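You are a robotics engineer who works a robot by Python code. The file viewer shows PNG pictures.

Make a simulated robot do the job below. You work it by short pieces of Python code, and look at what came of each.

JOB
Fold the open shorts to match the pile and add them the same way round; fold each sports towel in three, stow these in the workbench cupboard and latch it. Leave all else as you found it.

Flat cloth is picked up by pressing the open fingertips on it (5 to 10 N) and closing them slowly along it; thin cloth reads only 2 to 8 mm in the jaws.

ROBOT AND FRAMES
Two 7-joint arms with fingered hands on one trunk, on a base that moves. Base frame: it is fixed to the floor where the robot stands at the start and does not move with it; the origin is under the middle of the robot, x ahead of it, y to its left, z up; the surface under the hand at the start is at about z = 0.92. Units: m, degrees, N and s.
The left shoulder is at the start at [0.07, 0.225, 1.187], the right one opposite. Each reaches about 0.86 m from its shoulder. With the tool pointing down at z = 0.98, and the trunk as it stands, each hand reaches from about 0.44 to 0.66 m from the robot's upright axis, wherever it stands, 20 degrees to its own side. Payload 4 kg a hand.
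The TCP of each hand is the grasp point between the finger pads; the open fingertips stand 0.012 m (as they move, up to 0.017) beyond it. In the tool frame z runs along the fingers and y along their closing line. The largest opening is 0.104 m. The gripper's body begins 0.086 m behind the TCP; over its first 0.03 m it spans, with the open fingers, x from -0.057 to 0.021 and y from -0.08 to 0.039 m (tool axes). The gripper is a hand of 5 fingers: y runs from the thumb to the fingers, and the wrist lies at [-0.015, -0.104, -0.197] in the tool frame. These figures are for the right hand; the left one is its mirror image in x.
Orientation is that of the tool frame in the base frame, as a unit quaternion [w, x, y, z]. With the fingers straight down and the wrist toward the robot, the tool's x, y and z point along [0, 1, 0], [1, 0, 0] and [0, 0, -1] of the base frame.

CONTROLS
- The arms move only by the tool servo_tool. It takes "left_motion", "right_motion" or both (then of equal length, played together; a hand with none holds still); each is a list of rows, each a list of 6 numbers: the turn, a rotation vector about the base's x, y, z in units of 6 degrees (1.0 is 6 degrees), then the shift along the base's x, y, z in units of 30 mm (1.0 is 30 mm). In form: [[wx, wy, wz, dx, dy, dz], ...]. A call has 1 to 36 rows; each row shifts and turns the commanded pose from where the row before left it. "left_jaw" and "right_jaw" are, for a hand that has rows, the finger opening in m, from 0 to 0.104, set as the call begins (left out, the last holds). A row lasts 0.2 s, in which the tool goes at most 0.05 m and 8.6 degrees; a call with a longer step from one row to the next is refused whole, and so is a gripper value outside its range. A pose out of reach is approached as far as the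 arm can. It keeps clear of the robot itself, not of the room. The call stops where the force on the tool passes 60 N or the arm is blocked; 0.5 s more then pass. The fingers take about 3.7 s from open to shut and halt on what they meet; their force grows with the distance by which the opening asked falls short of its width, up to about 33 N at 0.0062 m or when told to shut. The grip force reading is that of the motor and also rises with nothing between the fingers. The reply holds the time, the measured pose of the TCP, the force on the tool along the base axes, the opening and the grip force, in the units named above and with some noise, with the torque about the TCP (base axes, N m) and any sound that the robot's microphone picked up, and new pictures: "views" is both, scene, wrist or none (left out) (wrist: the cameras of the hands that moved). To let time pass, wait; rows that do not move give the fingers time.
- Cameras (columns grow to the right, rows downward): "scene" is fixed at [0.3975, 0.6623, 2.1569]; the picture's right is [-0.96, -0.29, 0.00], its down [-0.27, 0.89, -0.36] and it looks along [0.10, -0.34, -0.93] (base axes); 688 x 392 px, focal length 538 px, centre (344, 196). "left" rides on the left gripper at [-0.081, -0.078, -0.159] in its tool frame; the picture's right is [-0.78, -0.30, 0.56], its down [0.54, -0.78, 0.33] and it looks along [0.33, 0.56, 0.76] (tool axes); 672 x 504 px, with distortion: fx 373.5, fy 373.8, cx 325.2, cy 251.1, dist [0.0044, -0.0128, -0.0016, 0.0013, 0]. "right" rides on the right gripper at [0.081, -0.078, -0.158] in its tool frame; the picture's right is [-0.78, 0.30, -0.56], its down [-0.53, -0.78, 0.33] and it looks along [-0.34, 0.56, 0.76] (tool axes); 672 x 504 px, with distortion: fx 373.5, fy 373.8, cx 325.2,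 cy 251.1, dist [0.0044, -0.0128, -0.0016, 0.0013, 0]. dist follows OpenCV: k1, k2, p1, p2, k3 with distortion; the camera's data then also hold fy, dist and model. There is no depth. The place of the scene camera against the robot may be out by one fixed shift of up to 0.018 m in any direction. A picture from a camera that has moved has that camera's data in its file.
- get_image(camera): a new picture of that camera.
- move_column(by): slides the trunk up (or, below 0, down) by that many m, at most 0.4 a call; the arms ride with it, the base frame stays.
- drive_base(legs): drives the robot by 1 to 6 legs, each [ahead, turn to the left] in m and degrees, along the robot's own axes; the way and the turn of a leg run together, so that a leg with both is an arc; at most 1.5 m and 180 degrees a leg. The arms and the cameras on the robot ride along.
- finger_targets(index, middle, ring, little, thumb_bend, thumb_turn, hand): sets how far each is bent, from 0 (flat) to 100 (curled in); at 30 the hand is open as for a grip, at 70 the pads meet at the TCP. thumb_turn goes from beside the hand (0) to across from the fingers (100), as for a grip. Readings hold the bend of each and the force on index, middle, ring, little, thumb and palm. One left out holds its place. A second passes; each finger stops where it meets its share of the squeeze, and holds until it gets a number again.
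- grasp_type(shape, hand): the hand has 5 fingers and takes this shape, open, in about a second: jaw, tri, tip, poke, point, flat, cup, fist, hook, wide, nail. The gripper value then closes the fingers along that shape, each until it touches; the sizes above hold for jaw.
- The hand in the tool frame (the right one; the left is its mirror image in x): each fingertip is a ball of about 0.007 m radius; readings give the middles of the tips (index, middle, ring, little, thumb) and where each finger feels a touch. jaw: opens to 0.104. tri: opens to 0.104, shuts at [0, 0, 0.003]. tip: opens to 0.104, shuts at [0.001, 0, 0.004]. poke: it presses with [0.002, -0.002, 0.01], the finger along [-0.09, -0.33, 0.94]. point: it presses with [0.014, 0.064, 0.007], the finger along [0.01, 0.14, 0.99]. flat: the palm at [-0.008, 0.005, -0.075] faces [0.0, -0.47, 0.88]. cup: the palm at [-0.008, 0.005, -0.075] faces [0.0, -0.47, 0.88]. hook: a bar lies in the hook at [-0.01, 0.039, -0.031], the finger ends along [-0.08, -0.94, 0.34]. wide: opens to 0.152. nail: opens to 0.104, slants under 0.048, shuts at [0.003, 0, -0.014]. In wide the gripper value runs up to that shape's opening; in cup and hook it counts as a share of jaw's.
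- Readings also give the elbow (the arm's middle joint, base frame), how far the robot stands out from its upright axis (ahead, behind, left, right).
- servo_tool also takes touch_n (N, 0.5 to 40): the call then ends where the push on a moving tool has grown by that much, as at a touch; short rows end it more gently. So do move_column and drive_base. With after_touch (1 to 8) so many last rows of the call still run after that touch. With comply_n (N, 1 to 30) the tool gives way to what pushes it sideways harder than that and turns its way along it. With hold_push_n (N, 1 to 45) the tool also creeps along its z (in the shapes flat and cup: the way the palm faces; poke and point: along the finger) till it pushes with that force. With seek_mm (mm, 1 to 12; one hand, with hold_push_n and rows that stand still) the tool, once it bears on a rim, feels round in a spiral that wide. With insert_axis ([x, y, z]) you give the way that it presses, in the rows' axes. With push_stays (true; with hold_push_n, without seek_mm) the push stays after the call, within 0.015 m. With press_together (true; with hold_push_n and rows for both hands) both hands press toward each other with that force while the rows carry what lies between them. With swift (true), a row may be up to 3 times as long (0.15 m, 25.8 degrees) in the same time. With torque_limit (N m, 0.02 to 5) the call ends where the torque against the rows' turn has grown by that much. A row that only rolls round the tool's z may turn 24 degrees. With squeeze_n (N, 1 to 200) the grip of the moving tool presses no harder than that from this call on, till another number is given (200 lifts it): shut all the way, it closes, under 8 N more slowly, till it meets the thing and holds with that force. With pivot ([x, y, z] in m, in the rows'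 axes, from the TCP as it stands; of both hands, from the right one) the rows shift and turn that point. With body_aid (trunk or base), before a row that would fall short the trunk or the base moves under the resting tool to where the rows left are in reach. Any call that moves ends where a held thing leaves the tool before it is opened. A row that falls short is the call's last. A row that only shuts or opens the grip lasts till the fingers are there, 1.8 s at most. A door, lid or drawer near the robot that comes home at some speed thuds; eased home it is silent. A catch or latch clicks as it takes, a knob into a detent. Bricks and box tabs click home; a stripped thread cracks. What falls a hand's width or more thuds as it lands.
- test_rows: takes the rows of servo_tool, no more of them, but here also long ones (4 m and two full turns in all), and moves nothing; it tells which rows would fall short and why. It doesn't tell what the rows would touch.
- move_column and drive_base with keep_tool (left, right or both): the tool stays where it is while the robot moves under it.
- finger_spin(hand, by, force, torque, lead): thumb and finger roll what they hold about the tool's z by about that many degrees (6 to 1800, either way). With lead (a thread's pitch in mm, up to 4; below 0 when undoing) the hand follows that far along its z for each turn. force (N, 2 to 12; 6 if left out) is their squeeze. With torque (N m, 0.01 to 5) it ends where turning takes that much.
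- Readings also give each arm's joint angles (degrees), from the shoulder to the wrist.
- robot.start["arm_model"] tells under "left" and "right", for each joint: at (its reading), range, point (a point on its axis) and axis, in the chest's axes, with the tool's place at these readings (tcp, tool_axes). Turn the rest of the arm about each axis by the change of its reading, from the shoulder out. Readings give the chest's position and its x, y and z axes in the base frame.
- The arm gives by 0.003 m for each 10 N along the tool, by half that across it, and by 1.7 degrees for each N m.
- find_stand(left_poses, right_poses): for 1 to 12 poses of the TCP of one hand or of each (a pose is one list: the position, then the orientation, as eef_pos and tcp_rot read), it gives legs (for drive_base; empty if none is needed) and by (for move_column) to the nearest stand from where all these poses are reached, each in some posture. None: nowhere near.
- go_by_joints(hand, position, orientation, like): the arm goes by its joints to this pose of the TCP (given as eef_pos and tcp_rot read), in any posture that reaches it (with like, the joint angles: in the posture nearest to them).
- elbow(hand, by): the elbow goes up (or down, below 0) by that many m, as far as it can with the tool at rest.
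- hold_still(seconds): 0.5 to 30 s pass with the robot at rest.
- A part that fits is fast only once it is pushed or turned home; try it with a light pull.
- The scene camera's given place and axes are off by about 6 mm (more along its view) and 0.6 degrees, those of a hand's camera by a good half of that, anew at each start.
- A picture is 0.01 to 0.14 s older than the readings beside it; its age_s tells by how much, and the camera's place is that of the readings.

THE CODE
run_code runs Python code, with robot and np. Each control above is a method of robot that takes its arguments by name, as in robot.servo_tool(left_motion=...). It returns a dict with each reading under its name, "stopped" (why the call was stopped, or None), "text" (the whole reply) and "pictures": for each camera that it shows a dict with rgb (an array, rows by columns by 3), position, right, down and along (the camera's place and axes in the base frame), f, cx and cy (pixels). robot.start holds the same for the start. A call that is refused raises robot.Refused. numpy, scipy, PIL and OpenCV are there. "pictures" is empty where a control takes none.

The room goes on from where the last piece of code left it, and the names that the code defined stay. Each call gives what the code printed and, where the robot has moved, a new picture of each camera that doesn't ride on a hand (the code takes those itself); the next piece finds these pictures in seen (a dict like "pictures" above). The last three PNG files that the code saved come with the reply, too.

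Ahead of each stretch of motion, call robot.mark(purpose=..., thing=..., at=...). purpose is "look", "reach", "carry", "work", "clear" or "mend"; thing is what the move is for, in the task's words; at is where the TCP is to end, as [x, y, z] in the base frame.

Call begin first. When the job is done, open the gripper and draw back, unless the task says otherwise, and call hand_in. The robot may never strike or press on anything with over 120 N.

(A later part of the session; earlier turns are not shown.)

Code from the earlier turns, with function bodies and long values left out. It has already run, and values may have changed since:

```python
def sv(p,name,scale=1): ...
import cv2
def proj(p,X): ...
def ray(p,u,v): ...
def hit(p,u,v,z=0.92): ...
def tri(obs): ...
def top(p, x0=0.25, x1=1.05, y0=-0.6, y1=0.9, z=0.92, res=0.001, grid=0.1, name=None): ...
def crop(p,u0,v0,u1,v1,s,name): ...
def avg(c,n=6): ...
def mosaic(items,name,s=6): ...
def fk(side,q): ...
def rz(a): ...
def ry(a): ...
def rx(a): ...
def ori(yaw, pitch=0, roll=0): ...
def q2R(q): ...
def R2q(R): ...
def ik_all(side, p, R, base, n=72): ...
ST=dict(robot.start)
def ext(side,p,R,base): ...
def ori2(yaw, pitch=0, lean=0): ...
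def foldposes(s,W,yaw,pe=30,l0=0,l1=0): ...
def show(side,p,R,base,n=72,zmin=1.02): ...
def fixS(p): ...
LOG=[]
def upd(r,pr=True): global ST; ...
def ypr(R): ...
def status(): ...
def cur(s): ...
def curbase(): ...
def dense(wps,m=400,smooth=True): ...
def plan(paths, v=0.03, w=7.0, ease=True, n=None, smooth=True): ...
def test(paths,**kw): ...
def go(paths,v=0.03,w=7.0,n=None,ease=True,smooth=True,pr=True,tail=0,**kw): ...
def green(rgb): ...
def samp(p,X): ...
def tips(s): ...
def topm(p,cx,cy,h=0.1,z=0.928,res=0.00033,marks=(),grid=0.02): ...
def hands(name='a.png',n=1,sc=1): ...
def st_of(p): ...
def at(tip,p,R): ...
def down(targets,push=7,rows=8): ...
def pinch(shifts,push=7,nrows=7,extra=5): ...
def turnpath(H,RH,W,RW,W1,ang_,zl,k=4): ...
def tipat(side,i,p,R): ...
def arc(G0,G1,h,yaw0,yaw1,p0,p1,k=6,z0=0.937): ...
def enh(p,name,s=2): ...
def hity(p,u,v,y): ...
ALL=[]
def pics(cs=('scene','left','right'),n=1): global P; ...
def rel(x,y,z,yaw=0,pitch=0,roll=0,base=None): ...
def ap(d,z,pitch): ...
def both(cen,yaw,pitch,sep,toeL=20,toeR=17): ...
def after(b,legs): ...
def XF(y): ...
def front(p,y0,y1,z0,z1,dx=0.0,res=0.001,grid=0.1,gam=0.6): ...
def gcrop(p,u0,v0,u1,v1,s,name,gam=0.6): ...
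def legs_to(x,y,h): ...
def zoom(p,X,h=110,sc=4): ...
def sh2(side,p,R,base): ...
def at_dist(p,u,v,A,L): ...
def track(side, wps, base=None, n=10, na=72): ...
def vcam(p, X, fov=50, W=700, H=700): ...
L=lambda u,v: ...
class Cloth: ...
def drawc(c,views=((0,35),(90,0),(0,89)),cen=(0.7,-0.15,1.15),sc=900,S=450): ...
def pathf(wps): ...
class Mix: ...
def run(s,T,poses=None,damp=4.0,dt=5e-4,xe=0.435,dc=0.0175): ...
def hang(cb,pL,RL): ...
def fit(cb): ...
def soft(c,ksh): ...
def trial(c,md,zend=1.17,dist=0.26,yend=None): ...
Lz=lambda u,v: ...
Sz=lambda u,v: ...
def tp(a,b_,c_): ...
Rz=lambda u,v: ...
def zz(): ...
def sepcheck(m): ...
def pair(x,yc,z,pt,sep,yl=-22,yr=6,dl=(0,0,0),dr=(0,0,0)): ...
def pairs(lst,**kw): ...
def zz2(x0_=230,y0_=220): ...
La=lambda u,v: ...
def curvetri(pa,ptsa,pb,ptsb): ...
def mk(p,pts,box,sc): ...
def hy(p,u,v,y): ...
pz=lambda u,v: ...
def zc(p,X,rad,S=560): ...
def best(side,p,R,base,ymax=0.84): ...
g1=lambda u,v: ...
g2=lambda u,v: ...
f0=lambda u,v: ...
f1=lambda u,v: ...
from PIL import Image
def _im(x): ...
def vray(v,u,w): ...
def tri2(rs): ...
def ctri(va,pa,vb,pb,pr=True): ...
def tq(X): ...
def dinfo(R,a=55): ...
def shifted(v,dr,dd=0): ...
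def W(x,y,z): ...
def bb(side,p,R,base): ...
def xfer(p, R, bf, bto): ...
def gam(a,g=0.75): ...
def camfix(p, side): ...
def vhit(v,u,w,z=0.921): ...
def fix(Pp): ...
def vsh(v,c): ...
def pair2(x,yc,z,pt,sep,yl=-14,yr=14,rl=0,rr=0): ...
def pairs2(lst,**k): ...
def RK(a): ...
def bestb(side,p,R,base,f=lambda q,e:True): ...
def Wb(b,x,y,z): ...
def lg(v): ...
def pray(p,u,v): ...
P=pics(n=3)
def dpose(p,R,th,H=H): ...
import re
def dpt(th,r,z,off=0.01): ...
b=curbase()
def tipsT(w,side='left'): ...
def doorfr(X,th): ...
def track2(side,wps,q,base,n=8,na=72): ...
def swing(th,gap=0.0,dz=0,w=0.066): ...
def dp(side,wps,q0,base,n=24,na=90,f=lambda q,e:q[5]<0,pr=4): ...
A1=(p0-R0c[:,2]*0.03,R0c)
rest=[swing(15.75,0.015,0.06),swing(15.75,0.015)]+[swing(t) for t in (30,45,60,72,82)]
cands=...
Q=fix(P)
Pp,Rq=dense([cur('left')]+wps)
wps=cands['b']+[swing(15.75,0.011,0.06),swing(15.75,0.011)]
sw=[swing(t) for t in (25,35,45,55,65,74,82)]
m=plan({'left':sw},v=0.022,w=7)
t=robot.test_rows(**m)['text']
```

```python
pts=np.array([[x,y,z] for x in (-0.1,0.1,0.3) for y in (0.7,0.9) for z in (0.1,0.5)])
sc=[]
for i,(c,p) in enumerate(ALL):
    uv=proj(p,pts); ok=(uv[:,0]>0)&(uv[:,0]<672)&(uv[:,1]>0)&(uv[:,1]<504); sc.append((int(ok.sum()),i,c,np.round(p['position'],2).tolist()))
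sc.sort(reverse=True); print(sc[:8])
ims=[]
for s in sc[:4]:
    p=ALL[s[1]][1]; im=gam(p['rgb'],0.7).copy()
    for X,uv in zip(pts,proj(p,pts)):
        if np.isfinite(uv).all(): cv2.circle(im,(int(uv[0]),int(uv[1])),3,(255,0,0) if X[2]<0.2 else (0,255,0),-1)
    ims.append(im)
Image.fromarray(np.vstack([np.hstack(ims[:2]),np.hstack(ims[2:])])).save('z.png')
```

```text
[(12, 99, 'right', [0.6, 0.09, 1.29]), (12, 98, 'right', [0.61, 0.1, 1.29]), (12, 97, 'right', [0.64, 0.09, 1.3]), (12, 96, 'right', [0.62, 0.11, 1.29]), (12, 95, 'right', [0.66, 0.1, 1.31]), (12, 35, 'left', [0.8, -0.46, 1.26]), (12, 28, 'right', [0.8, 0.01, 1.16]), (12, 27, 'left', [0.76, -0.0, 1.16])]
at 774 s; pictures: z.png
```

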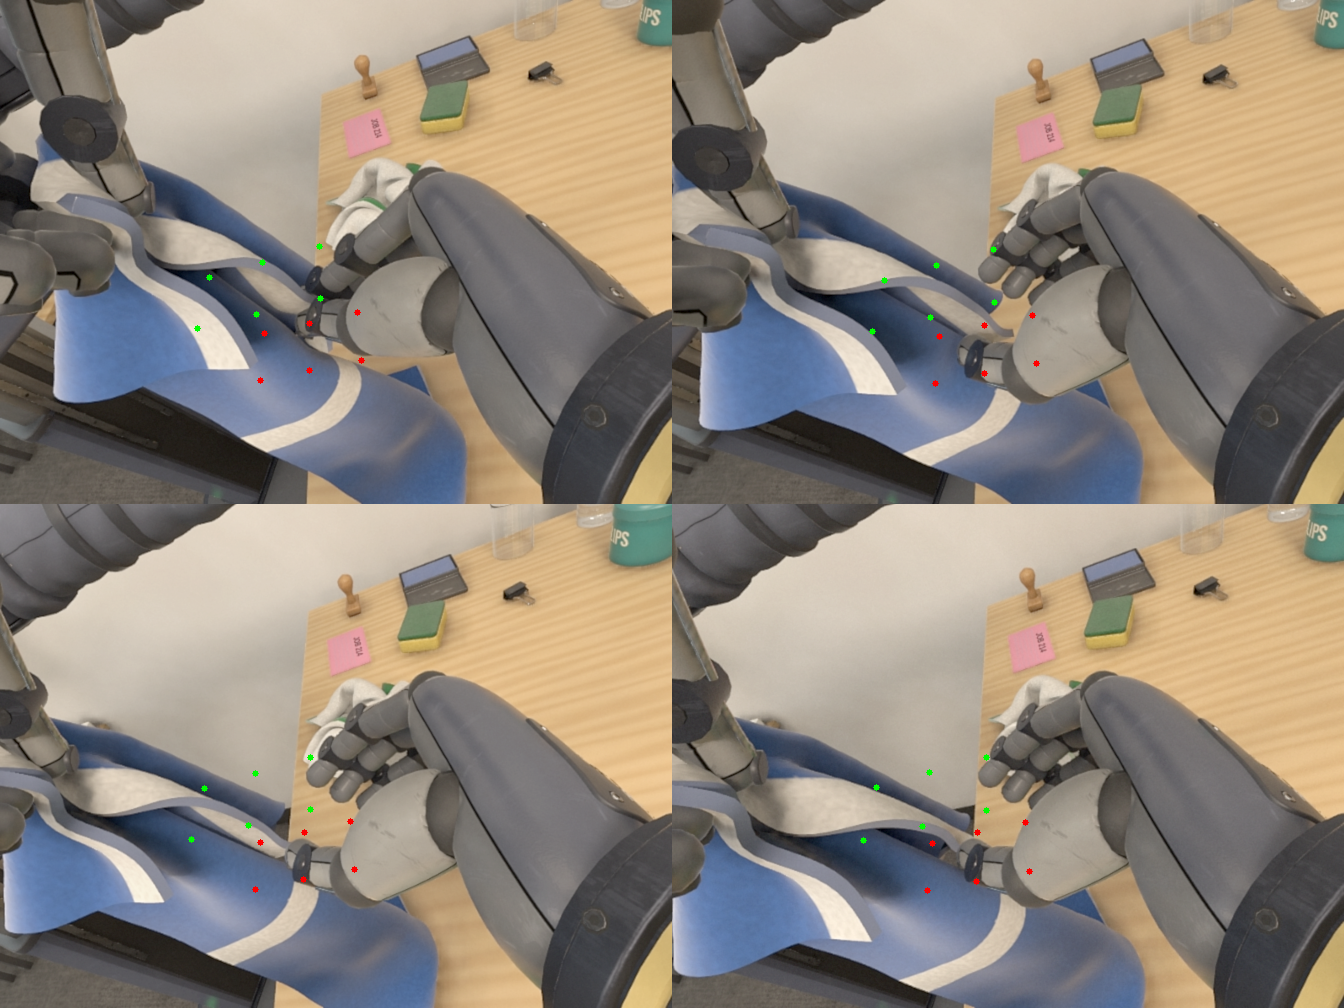

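```python
s2=[s for s in sc if s[3][0]<0.45 and s[0]>0]; print(s2[:12])
ims=[]
for s in [s2[0],s2[1],s2[3],s2[5]]:
    p=ALL[s[1]][1]; im=gam(p['rgb'],0.7).copy()
    for X,uv in zip(pts,proj(p,pts)):
        if np.isfinite(uv).all(): cv2.circle(im,(int(uv[0]),int(uv[1])),3,(255,0,0) if X[2]<0.2 else (0,255,0),-1)
    ims.append(im)
Image.fromarray(np.vstack([np.hstack(ims[:2]),np.hstack(ims[2:])])).save('z.png')
```

```text
[(4, 4, 'left', [0.43, 0.41, 1.3]), (4, 2, 'left', [0.44, 0.41, 1.3]), (1, 179, 'left', [0.22, 0.42, 0.89]), (1, 148, 'right', [0.33, 0.32, 1.55])]
Traceback (most recent call last):
  File "code304", line 3, in <module>
    for s in [s2[0],s2[1],s2[3],s2[5]]:
                                ~~^^^
IndexError: list index out of range
at 774 s; pictures: none, as the robot has not moved
```

```python
ims=[]
s3=[s for s in sc if 0.45<=s[3][0]<0.58 and s[0]>3]; print(s3[:20])
for s in ([s2[0],s2[3]]+s3[:1]+s3[3:4]+s3[6:7]+s3[9:10]+s2+s2)[:6]:
    p=ALL[s[1]][1]; im=gam(p['rgb'],0.7).copy()
    for X,uv in zip(pts,proj(p,pts)):
        if np.isfinite(uv).all(): cv2.circle(im,(int(uv[0]),int(uv[1])),3,(255,0,0) if X[2]<0.2 else (0,255,0),-1)
    ims.append(im)
Image.fromarray(np.vstack([np.hstack(ims[:2]),np.hstack(ims[2:4]),np.hstack(ims[4:])])).save('z.png')
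```

```text
[(5, 109, 'right', [0.52, 0.02, 1.38])]
at 774 s; pictures: z.png
```

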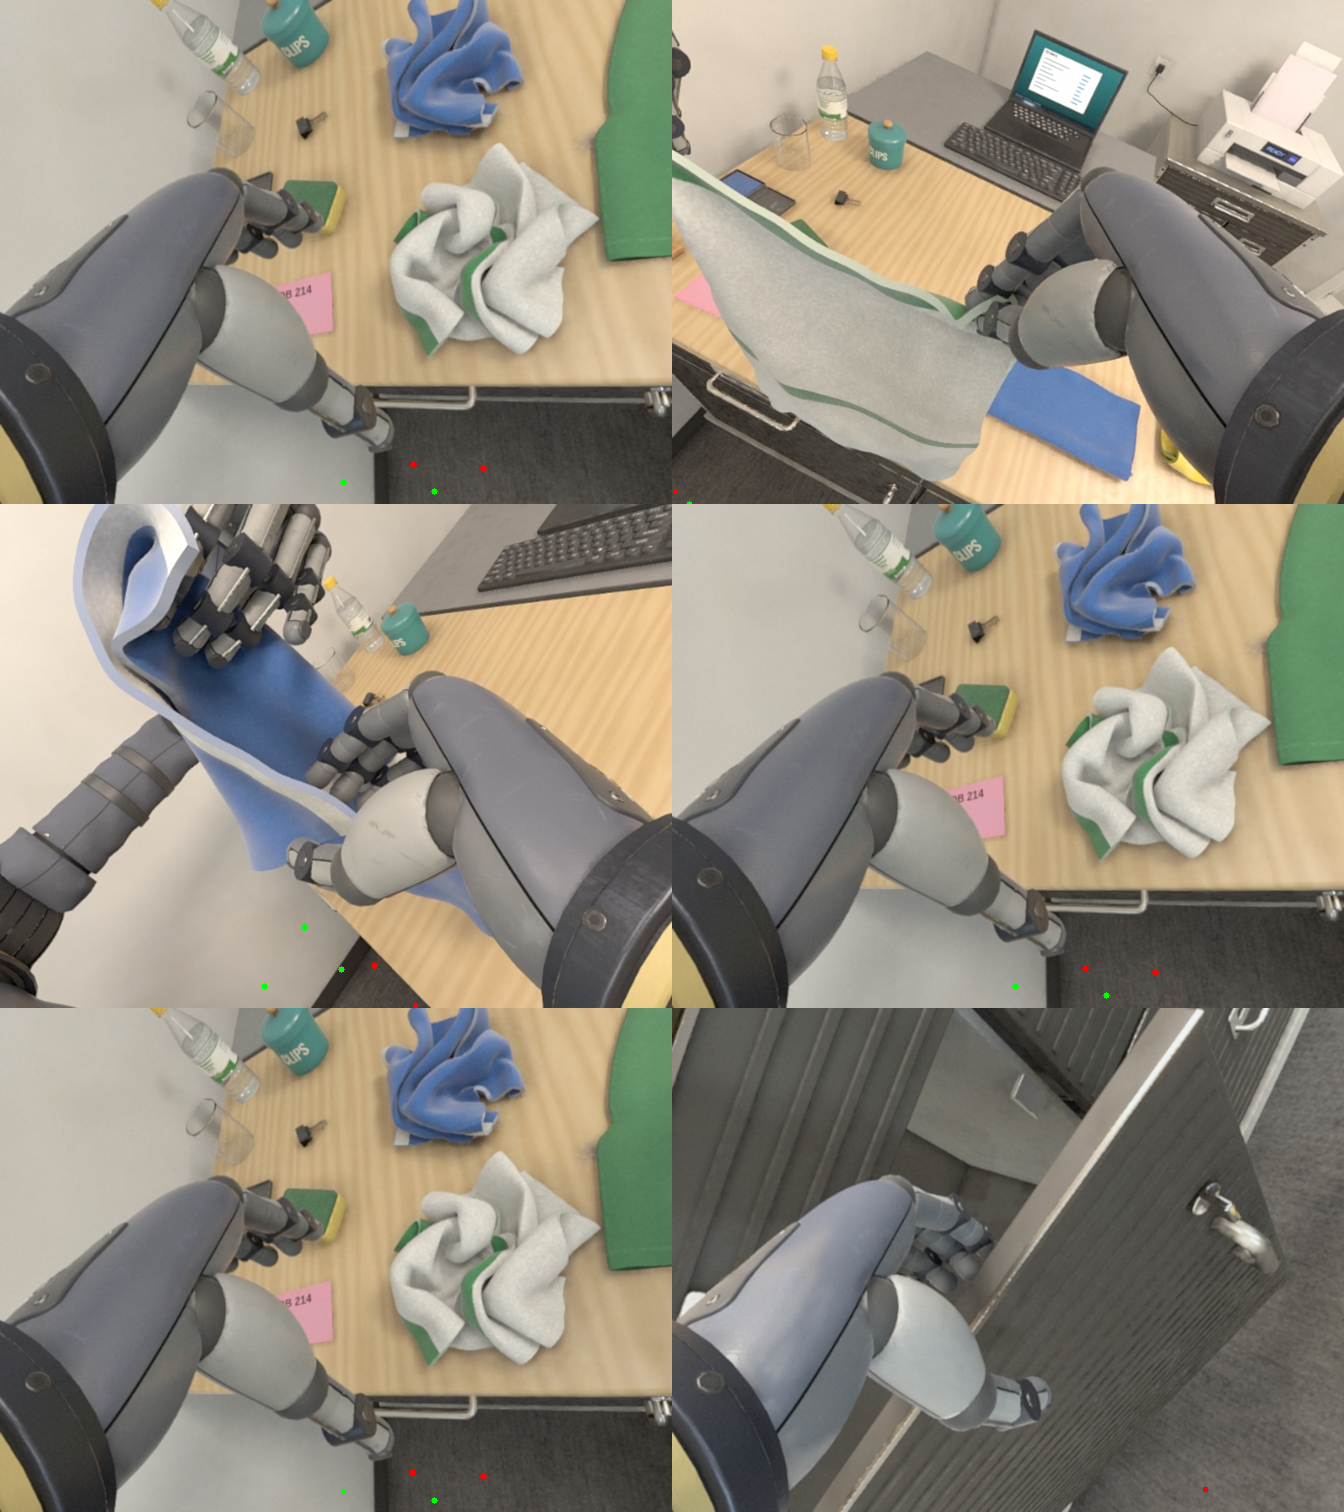

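```python
robot.mark(purpose='work',thing='cupboard door',at=swing(82)[0].round(3).tolist())
r=go({'left':[swing(t) for t in (25,35,45,55)]},v=0.022,w=7)
hands('a.png',1); print(doorfr(tips('left'),55).round(3))
```

```text
t 777.8 stopped: None base [-0.0334, 0.1078, 23.7] chest z 1.1279
  left [0.0773, 0.638, 0.7457] z=[ 0.07  0.27 -0.96] y=[ 0.79 -0.6  -0.12] F [-0.3, -0.4, -0.8] open 0.0647 gf 0.0 ff [0.0, 0.0, 0.0, 0.1, 0.0, 0.0] q [82, 106, -120, 118, 99, -28, -71] elb [-0.259, 0.606, 1.128]
  right [0.3503, 0.1097, 0.8303] z=[ 0.72  0.51 -0.47] y=[0.39 0.28 0.88] F [1.1, 1.2, 1.7] open 0.036 gf 0.0 ff [0.0, 0.1, 0.0, 0.0, 0.1, 0.1] q [-1, 59, -75, 131, -94, -71, 112] elb [0.234, -0.318, 0.941]
[[ 0.471  0.035 -0.026]
 [ 0.454  0.032 -0.023]
 [ 0.441  0.027 -0.014]
 [ 0.429  0.026  0.001]
 [ 0.493 -0.04  -0.015]]
at 778 s; pictures: scene, a.png
```

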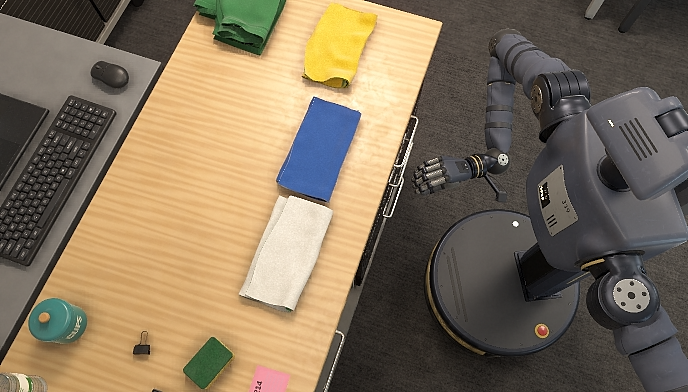

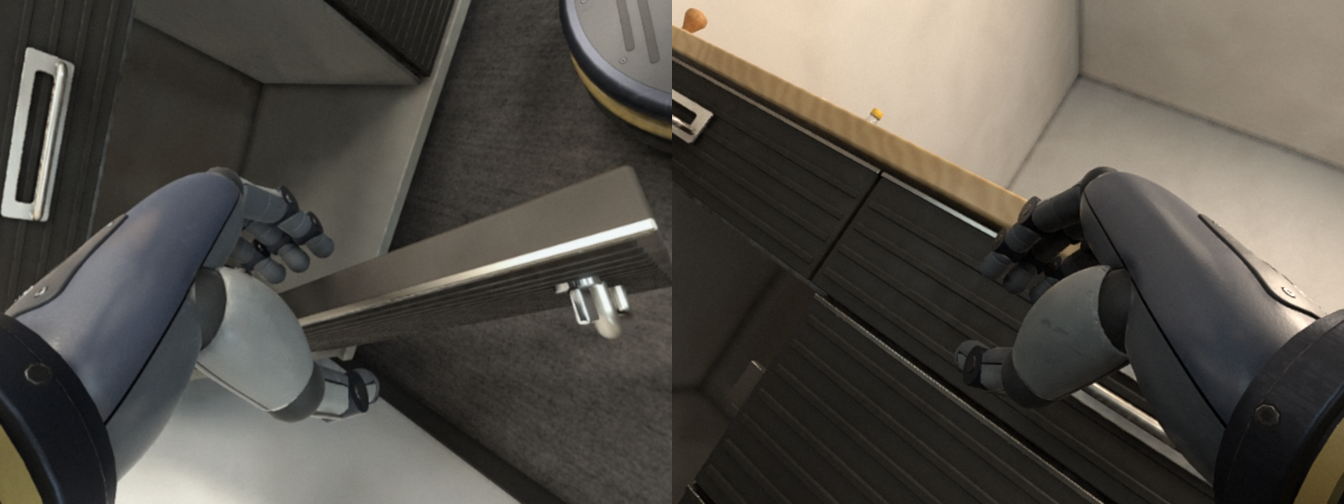

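```python
QA=fix(P)
r=go({'left':[swing(t) for t in (65,74,82)]},v=0.017,w=7)
hands('a.png',2); QB=fix(P); print(doorfr(tips('left'),82).round(3))
Image.fromarray(np.hstack([gam(QA['left']['rgb'],0.7),gam(QB['left']['rgb'],0.7)])).resize((2016,756),Image.BICUBIC).save('z.png')
```

```text
t 781.2 stopped: None base [-0.0334, 0.1078, 23.7] chest z 1.1279
  left [-0.0082, 0.8284, 0.7469] z=[ 0.1   0.36 -0.93] y=[ 0.77 -0.62 -0.16] F [-1.9, 0.7, -1.6] open 0.0647 gf 0.1 ff [0.0, 0.0, 0.0, 0.0, 0.1, 0.0] q [98, 105, -128, 78, 133, -49, -121] elb [-0.252, 0.61, 1.106]
  right [0.3503, 0.1097, 0.8303] z=[ 0.72  0.51 -0.47] y=[0.38 0.28 0.88] F [1.1, 1.3, 1.6] open 0.036 gf 0.1 ff [0.0, 0.0, 0.0, 0.0, 0.0, 0.0] q [-1, 59, -75, 131, -94, -71, 112] elb [0.234, -0.318, 0.941]
[[ 0.47   0.047 -0.027]
 [ 0.457  0.037 -0.022]
 [ 0.447  0.029 -0.013]
 [ 0.436  0.026  0.004]
 [ 0.523 -0.011 -0.012]]
at 781 s; pictures: scene, a.png
```

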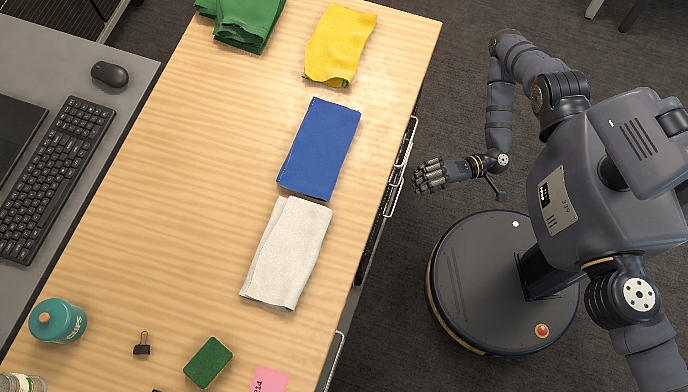

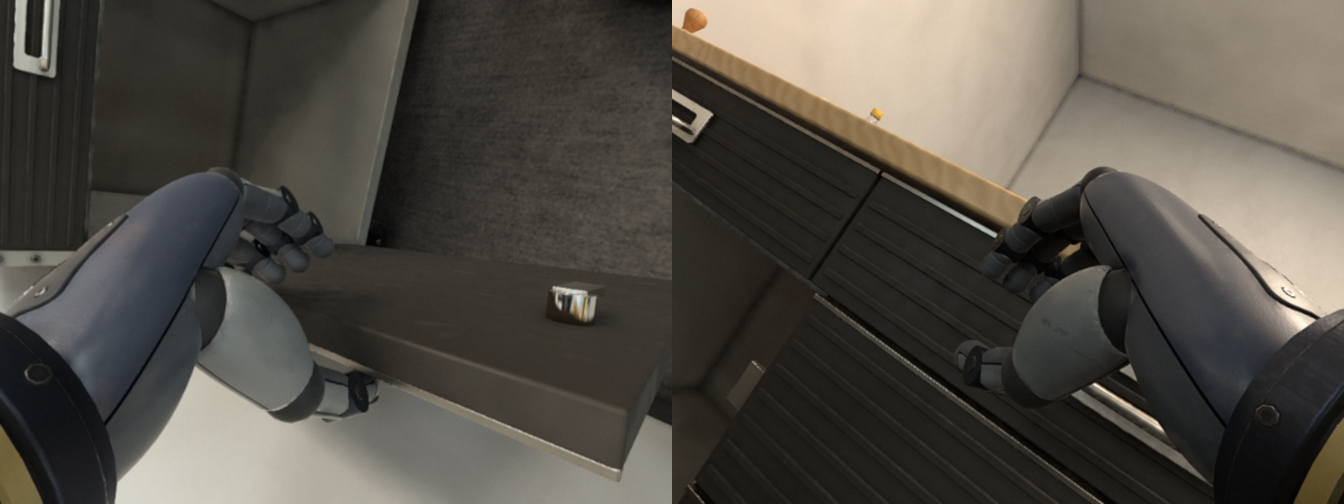

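```python
def trir(rays):
    A=np.zeros((3,3)); bb_=np.zeros(3)
    for o,d in rays:
        d=np.array(d)/np.linalg.norm(d); M=np.eye(3)-np.outer(d,d); A+=M; bb_+=M@np.array(o)
    X=np.linalg.solve(A,bb_); return X.round(3),[round(float(np.linalg.norm(np.cross(X-o,d/np.linalg.norm(d)))),4) for o,d in rays]
print('back right',trir([pray(QA['left'],263,84),pray(QB['left'],250,22)]))
print('back left',trir([(np.array([0.16044,0.06846,0.64132]),np.array([0.721,0.607,-0.334])),pray(QB['right'],34,392)]))
for z in (0.20,0.21,0.22,0.23):
    print(z,'FR',hit(QA['left'],419,83,z).round(3),'BR',hit(QA['left'],263,84,z).round(3),hit(QB['left'],250,22,z).round(3),'front',hit(QA['left'],380,255,z).round(3),hit(QB['left'],411,0,z).round(3),hit(QB['left'],359,240,z).round(3))
Image.fromarray(np.hstack([gam(QA['left']['rgb'],0.6),gam(QB['left']['rgb'],0.6)])).resize((2016,756),Image.BICUBIC).save('zz.png')
print('door',[hit(QB['left'],u,v,0.762).round(3) for u,v in ((627,410),(620,470),(315,350))])
```

```text
back right (array([1.085, 0.27 , 0.216]), [0.0034, 0.0034])
back left (array([1.095, 0.84 , 0.214]), [0.0117, 0.0117])
0.2 FR [0.48  0.287 0.2  ] BR [1.105 0.262 0.2  ] [1.121 0.257 0.2  ] front [0.456 0.67  0.2  ] [0.435 0.347 0.2  ] [0.463 0.878 0.2  ]
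0.21 FR [0.473 0.291 0.21 ] BR [1.088 0.267 0.21 ] [1.102 0.264 0.21 ] front [0.448 0.669 0.21 ] [0.427 0.354 0.21 ] [0.454 0.877 0.21 ]
0.22 FR [0.465 0.295 0.22 ] BR [1.071 0.272 0.22 ] [1.084 0.272 0.22 ] front [0.441 0.668 0.22 ] [0.418 0.36  0.22 ] [0.445 0.875 0.22 ]
0.23 FR [0.457 0.3   0.23 ] BR [1.055 0.276 0.23 ] [1.065 0.279 0.23 ] front [0.434 0.666 0.23 ] [0.41  0.366 0.23 ] [0.437 0.874 0.23 ]
door [array([-0.13 ,  0.811,  0.762]), array([-0.132,  0.827,  0.762]), array([-0.017,  0.845,  0.762])]
at 781 s; pictures: none, as the robot has not moved
```

```python
def lay(yc,psi=0,x0=0.565,z0=0.222,sep=0.18,yl=-12,yr=12):
    out={'left':[],'right':[]}
    for dx,dz,pt in ((-0.10,0.17,55),(0.03,0.14,55),(0.07,0.10,52),(0.045,0.045,50),(0,0,50),(-0.04,0.0,50)):
        M=rz(-2.3+psi); c=np.array([x0,yc,z0])+M@[dx,0,dz]
        out['left'].append((c+M@[0,sep/2,0],ori(-2.3+psi+yl,pt))); out['right'].append((c-M@[0,sep/2,0],ori(-2.3+psi+yr,pt)))
    return out
for yc in (0.48,0.53):
  for h in (10,18,26):
    for cz in (0.52,0.6):
        bs=(b[0],b[1],h,cz); W_=lay(yc); s=''
        for sd in ('left','right'):
            s+=' | '+sd[0]+' '
            for k in (0,2,4):
                p,R=W_[sd][k]; r=[x for x in ik_all(sd,p,R,bs) if x[1][5]<0]
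                s+=' %.2f:'%ext(sd,p,R,bs)+('--' if not r else '%.0f(x%.2f)'%(max(x[0] for x in r),max(x[2][0] for x in r)))
        print(yc,h,cz,s)
```

```text
0.48 10 0.52  | l  0.41:37(x0.30) 0.55:59(x0.32) 0.53:55(x0.32) | r  0.49:9(x0.36) 0.58:11(x0.36) 0.58:10(x0.34)
0.48 10 0.6  | l  0.44:43(x0.31) 0.58:50(x0.31) 0.57:48(x0.30) | r  0.51:9(x0.35) 0.60:7(x0.34) 0.62:3(x0.29)
0.48 18 0.52  | l  0.43:41(x0.29) 0.57:52(x0.29) 0.55:50(x0.28) | r  0.46:15(x0.39) 0.55:23(x0.40) 0.55:20(x0.38)
0.48 18 0.6  | l  0.46:48(x0.29) 0.60:45(x0.28) 0.60:43(x0.26) | r  0.48:17(x0.38) 0.58:20(x0.38) 0.59:15(x0.34)
0.48 26 0.52  | l  0.46:48(x0.25) 0.60:41(x0.25) 0.58:45(x0.25) | r  0.43:19(x0.40) 0.52:33(x0.44) 0.52:29(x0.41)
0.48 26 0.6  | l  0.48:54(x0.26) 0.63:30(x0.23) 0.62:35(x0.21) | r  0.46:22(x0.40) 0.55:32(x0.42) 0.57:26(x0.38)
0.53 10 0.52  | l  0.45:46(x0.30) 0.58:57(x0.31) 0.56:54(x0.30) | r  0.53:0(x0.33) 0.62:-- 0.62:--
0.53 10 0.6  | l  0.47:52(x0.31) 0.60:45(x0.30) 0.60:45(x0.27) | r  0.55:0(x0.30) 0.64:-- 0.65:--
0.53 18 0.52  | l  0.47:51(x0.29) 0.60:47(x0.28) 0.58:50(x0.27) | r  0.51:9(x0.37) 0.59:13(x0.37) 0.59:10(x0.34)
0.53 18 0.6  | l  0.49:57(x0.28) 0.63:31(x0.25) 0.62:34(x0.23) | r  0.53:9(x0.35) 0.61:8(x0.34) 0.63:1(x0.29)
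0.53 26 0.52  | l  0.49:57(x0.26) 0.63:29(x0.23) 0.61:43(x0.23) | r  0.48:15(x0.40) 0.56:25(x0.41) 0.56:21(x0.38)
0.53 26 0.6  | l  0.51:54(x0.25) 0.65:-- 0.64:-- | r  0.50:17(x0.38) 0.59:22(x0.39) 0.60:15(x0.34)
at 781 s; pictures: none, as the robot has not moved
```

```python
def L_(t,k):
    m=re.search(k+r': (.*)',t); 
    return m[1] if m else ''
import ast
for t in LOG[:95]:
    try:
        o=''
        for s in ('left','right'):
            p=ast.literal_eval(L_(t,s+'_eef_pos')); q=ast.literal_eval(L_(t,s+'_tcp_rot')); R=q2R(q)
            o+=' | %s pt%3.0f o%s Fz%s g%s'%(np.round(p,3).tolist(),np.degrees(np.arctan2(R[2,1],-R[2,2])),L_(t,s+'_opening'),ast.literal_eval(L_(t,s+'_contact_force'))[2],L_(t,s+'_finger_force'))
        print(L_(t,'time'),o)
    except Exception as e: pass
```

```text
178, 0.937] pt  1 o0.0452 Fz3.9 g0.1
60.3  | [0.618, 0.264, 0.936] pt  0 o0.0 Fz7.9 g32.9 | [0.866, 0.178, 0.937] pt  2 o0.0 Fz6.3 g32.3
64.3  | [0.666, 0.211, 0.943] pt -0 o0.0 Fz-0.6 g32.6 | [0.785, -0.024, 0.945] pt  1 o0.0 Fz2.8 g33.1
66.9  | [0.712, 0.156, 0.942] pt  1 o0.0 Fz5.4 g32.8 | [0.635, -0.095, 0.942] pt  2 o0.0 Fz2.2 g33.7
69.5  | [0.712, 0.156, 0.942] pt  0 o0.0 Fz4.6 g33.3 | [0.719, -0.083, 0.943] pt  2 o0.0 Fz2.4 g32.9
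72.7  | [0.713, 0.156, 0.938] pt  0 o0.0502 Fz1.8 g0.1 | [0.719, -0.082, 0.94] pt  2 o0.0158 Fz3.3 g1.0
76.3  | [0.713, 0.156, 0.938] pt  0 o0.0502 Fz1.9 g0.0 | [0.718, -0.083, 0.941] pt  2 o0.0261 Fz1.9 g0.2
78.8  | [0.659, 0.25, 1.061] pt  0 o0.0502 Fz0.4 g0.0 | [0.7, -0.15, 1.051] pt  0 o0.0545 Fz2.0 g0.0
81.4  | [0.756, 0.219, 0.947] pt 25 o0.0498 Fz2.5 g0.0 | [0.721, -0.1, 0.949] pt-20 o0.0545 Fz2.8 g0.0
83.7  | [0.793, 0.235, 0.947] pt 25 o0.0502 Fz2.6 g0.1 | [0.765, -0.065, 0.951] pt-20 o0.0548 Fz1.3 g0.0
85.6  | [0.753, 0.264, 0.997] pt 25 o0.0495 Fz0.1 g0.0 | [0.754, -0.083, 0.956] pt-32 o0.0548 Fz1.4 g0.0
88.5  | [0.752, 0.265, 0.996] pt 25 o0.0495 Fz0.3 g0.1 | [0.752, -0.08, 0.943] pt-32 o0.0 Fz9.8 g33.6
91.5  | [0.752, 0.265, 0.996] pt 25 o0.0495 Fz0.2 g0.0 | [0.798, -0.049, 0.951] pt-25 o0.0 Fz1.2 g32.9
93.4  | [0.752, 0.265, 0.996] pt 25 o0.0495 Fz0.4 g0.1 | [0.8, -0.047, 0.953] pt-25 o0.0587 Fz1.9 g0.1
97.2  | [0.752, 0.265, 0.996] pt 25 o0.0495 Fz-0.6 g0.1 | [0.772, -0.13, 0.995] pt 12 o0.0587 Fz3.3 g0.1
99.6  | [0.708, 0.22, 0.946] pt-15 o0.0495 Fz1.7 g0.1 | [0.772, -0.13, 0.995] pt 12 o0.0587 Fz3.0 g0.1
101.5  | [0.68, 0.241, 0.946] pt-15 o0.0498 Fz-0.6 g0.1 | [0.772, -0.13, 0.995] pt 12 o0.0587 Fz3.0 g0.1
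104.0  | [0.753, 0.231, 0.938] pt -3 o0.0284 Fz0.8 g0.0 | [0.772, -0.131, 0.995] pt 12 o0.0587 Fz2.6 g0.1
104.9  | [0.754, 0.232, 0.936] pt  3 o0.0284 Fz-0.9 g0.0 | [0.772, -0.13, 0.995] pt 12 o0.0587 Fz2.9 g0.1
107.2  | [0.758, 0.221, 0.936] pt  3 o0.0 Fz0.1 g33.1 | [0.772, -0.13, 0.995] pt 12 o0.0587 Fz2.6 g0.1
108.9  | [0.746, 0.229, 0.971] pt 10 o0.0 Fz-1.2 g4.0 | [0.772, -0.13, 0.995] pt 12 o0.0587 Fz2.2 g0.0
111.0  | [0.742, 0.207, 0.941] pt  0 o0.0337 Fz0.9 g0.1 | [0.772, -0.13, 0.995] pt 12 o0.0587 Fz2.2 g0.0
112.9  | [0.742, 0.207, 0.936] pt  0 o0.032 Fz2.9 g0.1 | [0.771, -0.13, 0.995] pt 12 o0.0587 Fz2.3 g0.0
116.2  | [0.742, 0.207, 0.935] pt  0 o0.0 Fz4.7 g33.2 | [0.771, -0.13, 0.995] pt 12 o0.0587 Fz2.3 g0.0
117.9  | [0.732, 0.214, 0.968] pt  8 o0.0 Fz-0.4 g32.5 | [0.772, -0.13, 0.995] pt 12 o0.0587 Fz1.8 g0.1
122.5  | [0.708, 0.212, 0.943] pt  5 o0.0 Fz1.4 g33.2 | [0.772, -0.13, 0.995] pt 12 o0.0587 Fz2.1 g0.1
124.2  | [0.708, 0.212, 0.943] pt  5 o0.0406 Fz1.4 g0.1 | [0.772, -0.13, 0.995] pt 12 o0.0587 Fz2.1 g0.1
126.4  | [0.704, 0.214, 0.944] pt-12 o0.0406 Fz1.6 g0.1 | [0.772, -0.13, 0.995] pt 12 o0.0587 Fz1.9 g0.0
128.9  | [0.59, 0.199, 0.944] pt-12 o0.0403 Fz1.0 g0.1 | [0.772, -0.13, 0.995] pt 12 o0.0587 Fz0.6 g0.0
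131.9  | [0.519, 0.4, 1.11] pt -0 o0.0403 Fz-0.9 g0.0 | [0.71, 0.039, 0.997] pt-14 o0.0587 Fz2.5 g0.0
134.6  | [0.519, 0.4, 1.11] pt -0 o0.0403 Fz-1.1 g0.1 | [0.755, 0.16, 0.941] pt -0 o0.0307 Fz3.8 g0.1
135.9  | [0.519, 0.4, 1.11] pt -0 o0.0403 Fz-0.9 g0.2 | [0.755, 0.16, 0.941] pt -0 o0.0307 Fz3.6 g0.0
136.6  | [0.519, 0.4, 1.11] pt -0 o0.0403 Fz-1.0 g0.1 | [0.754, 0.16, 0.936] pt -0 o0.0307 Fz2.9 g0.1
140.0  | [0.519, 0.4, 1.11] pt -0 o0.0403 Fz-1.1 g0.0 | [0.75, 0.158, 0.936] pt -0 o0.0 Fz2.4 g33.2
142.9  | [0.519, 0.4, 1.11] pt -0 o0.0403 Fz-0.7 g0.1 | [0.802, 0.177, 0.944] pt-14 o0.0 Fz2.1 g2.8
145.1  | [0.519, 0.4, 1.11] pt -0 o0.0403 Fz-0.6 g0.1 | [0.728, 0.168, 0.939] pt -0 o0.0337 Fz1.9 g0.0
147.0  | [0.519, 0.4, 1.11] pt -0 o0.0403 Fz-0.8 g0.0 | [0.729, 0.168, 0.934] pt -0 o0.0347 Fz5.8 g0.0
150.9  | [0.518, 0.4, 1.11] pt -0 o0.0403 Fz-0.3 g0.0 | [0.728, 0.169, 0.936] pt -0 o0.0 Fz7.7 g33.2
152.6  | [0.519, 0.4, 1.11] pt -0 o0.0403 Fz0.1 g0.2 | [0.758, 0.175, 0.941] pt -8 o0.0 Fz4.1 g32.8
153.5  | [0.519, 0.4, 1.11] pt -0 o0.0403 Fz0.6 g0.0 | [0.757, 0.176, 0.938] pt -0 o0.0 Fz3.8 g32.9
155.5  | [0.519, 0.4, 1.11] pt -0 o0.0403 Fz0.6 g0.0 | [0.774, 0.179, 0.938] pt -0 o0.0442 Fz2.4 g0.1
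159.4  | [0.519, 0.4, 1.11] pt -0 o0.0403 Fz1.4 g0.0 | [0.765, -0.115, 1.0] pt  6 o0.0442 Fz1.5 g0.1
162.7  | [0.519, 0.4, 1.11] pt -0 o0.0403 Fz1.1 g0.2 | [0.78, -0.015, 0.99] pt-27 o0.0488 Fz4.1 g0.1
166.0  | [0.606, 0.267, 1.11] pt  0 o0.0403 Fz0.1 g0.0 | [0.78, -0.014, 0.99] pt-27 o0.0488 Fz3.6 g0.1
168.3  | [0.78, 0.235, 0.989] pt-27 o0.0488 Fz1.7 g0.0 | [0.781, -0.013, 0.99] pt-27 o0.0488 Fz3.6 g0.2
169.8  | [0.771, 0.225, 0.952] pt-27 o0.0488 Fz3.0 g0.1 | [0.774, -0.009, 0.952] pt-27 o0.0488 Fz3.4 g0.1
171.3  | [0.744, 0.226, 0.952] pt-27 o0.0488 Fz1.5 g0.1 | [0.747, -0.019, 0.952] pt-27 o0.0492 Fz2.5 g0.1
173.0  | [0.745, 0.225, 0.939] pt -1 o0.0347 Fz1.0 g0.0 | [0.748, -0.017, 0.939] pt -1 o0.0363 Fz2.4 g0.0
175.2  | [0.739, 0.226, 0.939] pt -1 o0.0 Fz1.9 g33.4 | [0.742, -0.019, 0.939] pt -1 o0.0 Fz4.5 g33.4
176.8  | [0.739, 0.226, 0.979] pt -1 o0.0 Fz-1.0 g32.6 | [0.742, -0.02, 0.973] pt -1 o0.0 Fz3.4 g32.7
179.2  | [0.72, 0.227, 1.06] pt-10 o0.0 Fz-0.5 g33.0 | [0.735, -0.021, 1.012] pt -8 o0.0 Fz1.2 g33.1
182.7  | [0.8, 0.249, 0.949] pt-22 o0.0 Fz2.5 g32.8 | [0.796, -0.01, 0.948] pt-19 o0.0 Fz2.7 g33.5
184.7  | [0.802, 0.25, 0.95] pt-22 o0.0406 Fz1.5 g0.1 | [0.799, -0.01, 0.95] pt-19 o0.0413 Fz1.9 g0.0
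187.8  | [0.68, 0.36, 1.021] pt  5 o0.0406 Fz0.4 g0.2 | [0.72, -0.1, 1.03] pt  5 o0.0413 Fz1.1 g0.0
191.3  | [0.667, 0.215, 0.95] pt 30 o0.034 Fz-0.9 g0.0 | [0.8, 0.135, 0.939] pt -5 o0.0198 Fz3.4 g0.0
192.7  | [0.667, 0.215, 0.949] pt 30 o0.034 Fz-0.8 g0.1 | [0.8, 0.135, 0.937] pt -5 o0.0195 Fz6.7 g0.1
194.6  | [0.704, 0.221, 0.95] pt 30 o0.034 Fz-1.8 g0.1 | [0.8, 0.135, 0.937] pt -5 o0.0201 Fz6.5 g0.1
198.3  | [0.685, 0.239, 0.959] pt 33 o0.0703 Fz0.4 g0.2 | [0.8, 0.134, 0.938] pt -5 o0.0191 Fz6.7 g0.1
201.4  | [0.686, 0.202, 0.963] pt 33 o0.0703 Fz1.1 g0.0 | [0.8, 0.134, 0.937] pt -5 o0.0211 Fz7.3 g0.1
203.9  | [0.638, 0.193, 0.96] pt 33 o0.0703 Fz2.3 g0.0 | [0.8, 0.134, 0.937] pt -5 o0.0195 Fz7.9 g0.2
208.0  | [0.68, 0.17, 1.04] pt  5 o0.0498 Fz-1.0 g0.0 | [0.589, -0.176, 1.126] pt -0 o0.0554 Fz2.7 g0.1
209.3  | [0.694, 0.051, 1.039] pt  5 o0.0498 Fz0.1 g0.0 | [0.534, -0.269, 1.126] pt -0 o0.0554 Fz1.0 g0.1
211.3  | [0.76, -0.075, 1.0] pt  0 o0.0498 Fz0.5 g0.0 | [0.534, -0.269, 1.126] pt -0 o0.0554 Fz0.9 g0.0
212.9  | [0.763, -0.075, 0.94] pt -2 o0.0498 Fz2.2 g0.1 | [0.534, -0.269, 1.126] pt -0 o0.0554 Fz1.3 g0.2
214.8  | [0.763, -0.075, 0.933] pt -2 o0.0498 Fz7.0 g0.1 | [0.533, -0.269, 1.126] pt -0 o0.0554 Fz1.4 g0.1
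217.7  | [0.757, -0.054, 0.934] pt -2 o0.0 Fz8.5 g33.3 | [0.532, -0.269, 1.126] pt -0 o0.0554 Fz1.2 g0.0
219.6  | [0.75, -0.03, 0.989] pt  3 o0.0 Fz-0.4 g33.5 | [0.534, -0.269, 1.126] pt -0 o0.0554 Fz1.2 g0.0
224.8  | [0.66, 0.284, 0.965] pt 40 o0.0 Fz0.0 g32.7 | [0.534, -0.269, 1.126] pt -0 o0.0554 Fz1.2 g0.1
225.8  | [0.66, 0.284, 0.956] pt 42 o0.0 Fz-0.2 g32.8 | [0.534, -0.269, 1.126] pt -0 o0.0554 Fz1.1 g0.0
227.3  | [0.66, 0.284, 0.956] pt 42 o0.0304 Fz-0.2 g0.1 | [0.534, -0.269, 1.126] pt -0 o0.0554 Fz1.2 g0.0
232.6  | [0.599, 0.3, 1.12] pt  0 o0.0304 Fz-1.6 g0.0 | [0.533, -0.269, 1.126] pt -0 o0.0554 Fz0.7 g0.0
236.3  | [0.605, 0.223, 1.13] pt -0 o0.0304 Fz-0.6 g0.1 | [0.534, -0.269, 1.126] pt -0 o0.0554 Fz0.8 g0.1
240.3  | [0.364, -0.415, 1.129] pt -0 o0.0304 Fz0.2 g0.0 | [-0.134, -0.416, 1.126] pt -0 o0.0554 Fz2.1 g0.0
247.5  | [0.813, -0.443, 1.129] pt -0 o0.0304 Fz-0.8 g0.0 | [0.824, -0.942, 1.126] pt -0 o0.0554 Fz1.5 g0.0
254.1  | [0.554, -0.216, 1.13] pt -0 o0.0304 Fz-1.5 g0.0 | [1.053, -0.205, 1.126] pt -0 o0.0554 Fz-0.1 g0.1
255.8  | [0.492, -0.251, 1.13] pt -0 o0.0304 Fz0.3 g0.0 | [0.985, -0.169, 1.125] pt -0 o0.0554 Fz1.7 g0.0
259.4  | [0.676, 0.124, 0.99] pt 20 o0.0439 Fz-0.8 g0.0 | [0.809, 0.159, 0.991] pt 20 o0.0446 Fz1.3 g0.1
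261.0  | [0.676, 0.128, 0.942] pt 20 o0.0439 Fz0.8 g0.0 | [0.802, 0.165, 0.942] pt 20 o0.0446 Fz2.5 g0.1
at 781 s; pictures: none, as the robot has not moved
```

```python
robot.mark(purpose='clear',thing='cupboard door',at=(cur('left')[0]+[0,0,0.16]).round(3).tolist())
upd(robot.move_column(by=0.16))
hands('a.png',2); Q=fix(P)
Image.fromarray(topm(Q['scene'],0.62,-0.18,0.22,0.932,0.00044)).save('t.png')
```

```text
t 783.7 stopped: None base [-0.0334, 0.1078, 23.7] chest z 1.2883
  left [-0.0083, 0.829, 0.9062] z=[ 0.1   0.36 -0.93] y=[ 0.77 -0.62 -0.16] F [-2.2, 0.4, -2.2] open 0.0647 gf 0.0 ff [0.1, 0.0, 0.0, 0.0, 0.0, 0.1] q [100, 105, -129, 78, 132, -49, -121] elb [-0.253, 0.61, 1.263]
  right [0.3497, 0.1101, 0.9894] z=[ 0.72  0.51 -0.47] y=[0.39 0.28 0.88] F [3.2, -0.2, -0.4] open 0.036 gf 0.1 ff [0.1, 0.0, 0.0, 0.1, 0.0, 0.1] q [-1, 59, -75, 130, -94, -71, 112] elb [0.233, -0.317, 1.1]
at 784 s; pictures: scene, a.png, t.png
```

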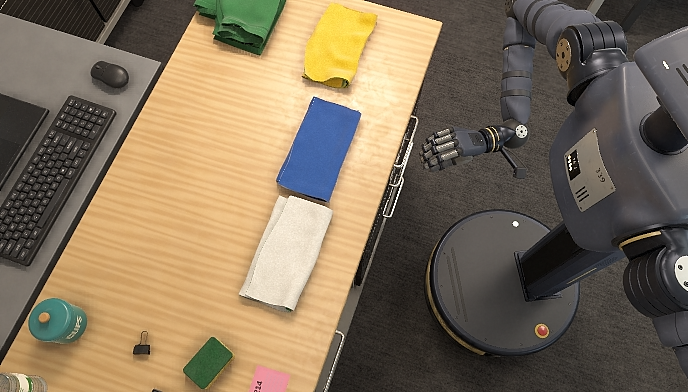

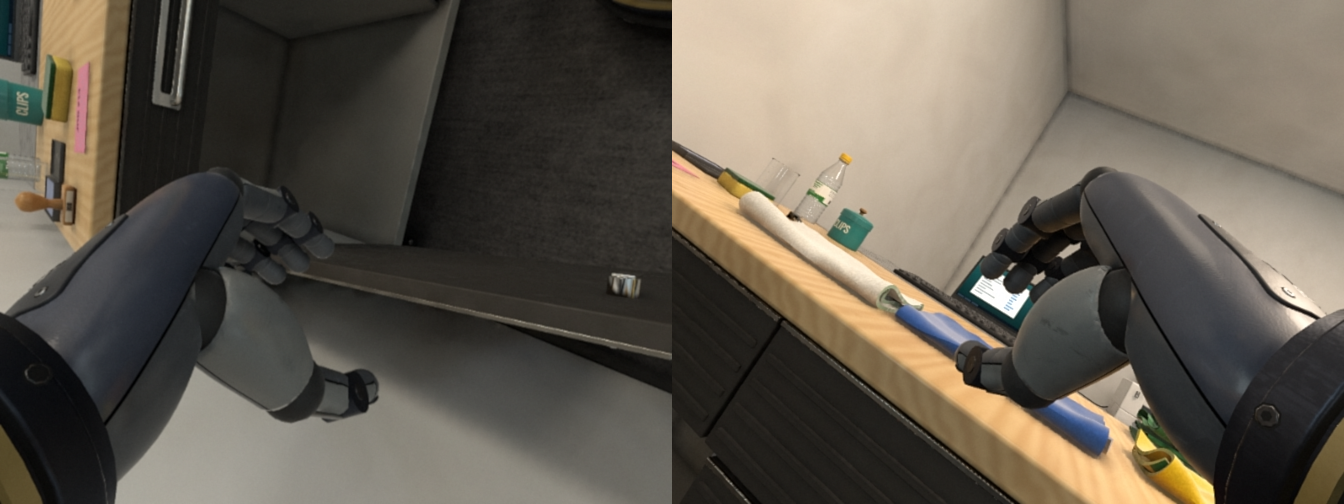

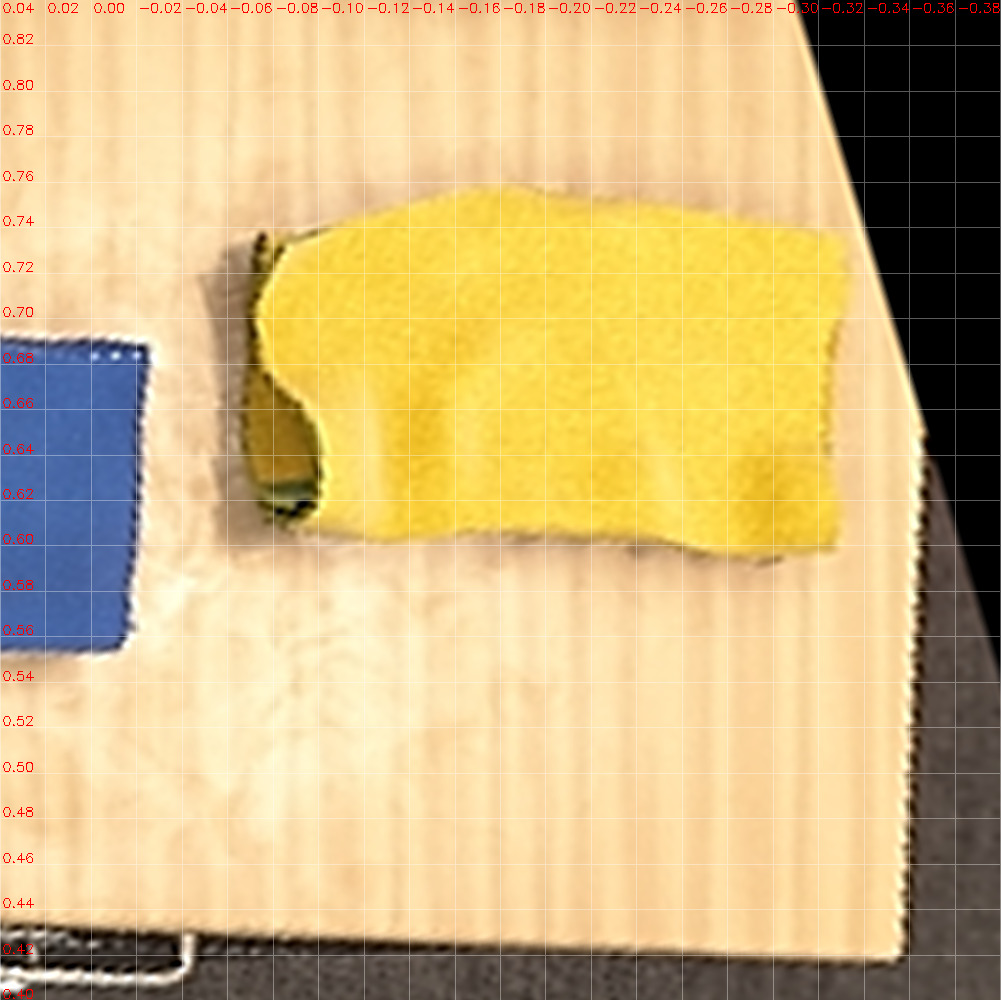

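```python
pics(('right','scene'),5); Q=fix(P)
ims=[zc(Q['right'],np.array(X),0.07,448)['rgb'] for X in ((0.62,-0.09,0.94),(0.57,0.02,0.935),(0.58,0.26,0.935))]+[zc(Q['scene'],np.array(X),0.09,448)['rgb'] for X in ((0.66,-0.08,0.94),(0.63,0.245,0.935),(0.62,0.51,0.935))]
Image.fromarray(np.vstack([np.hstack(ims[:3]),np.hstack(ims[3:])])).save('z.png')
Image.fromarray(topm(Q['scene'],0.62,0.25,0.3,0.935,0.0006)).save('t.png')
```

```text
at 784 s; pictures: z.png, t.png
```

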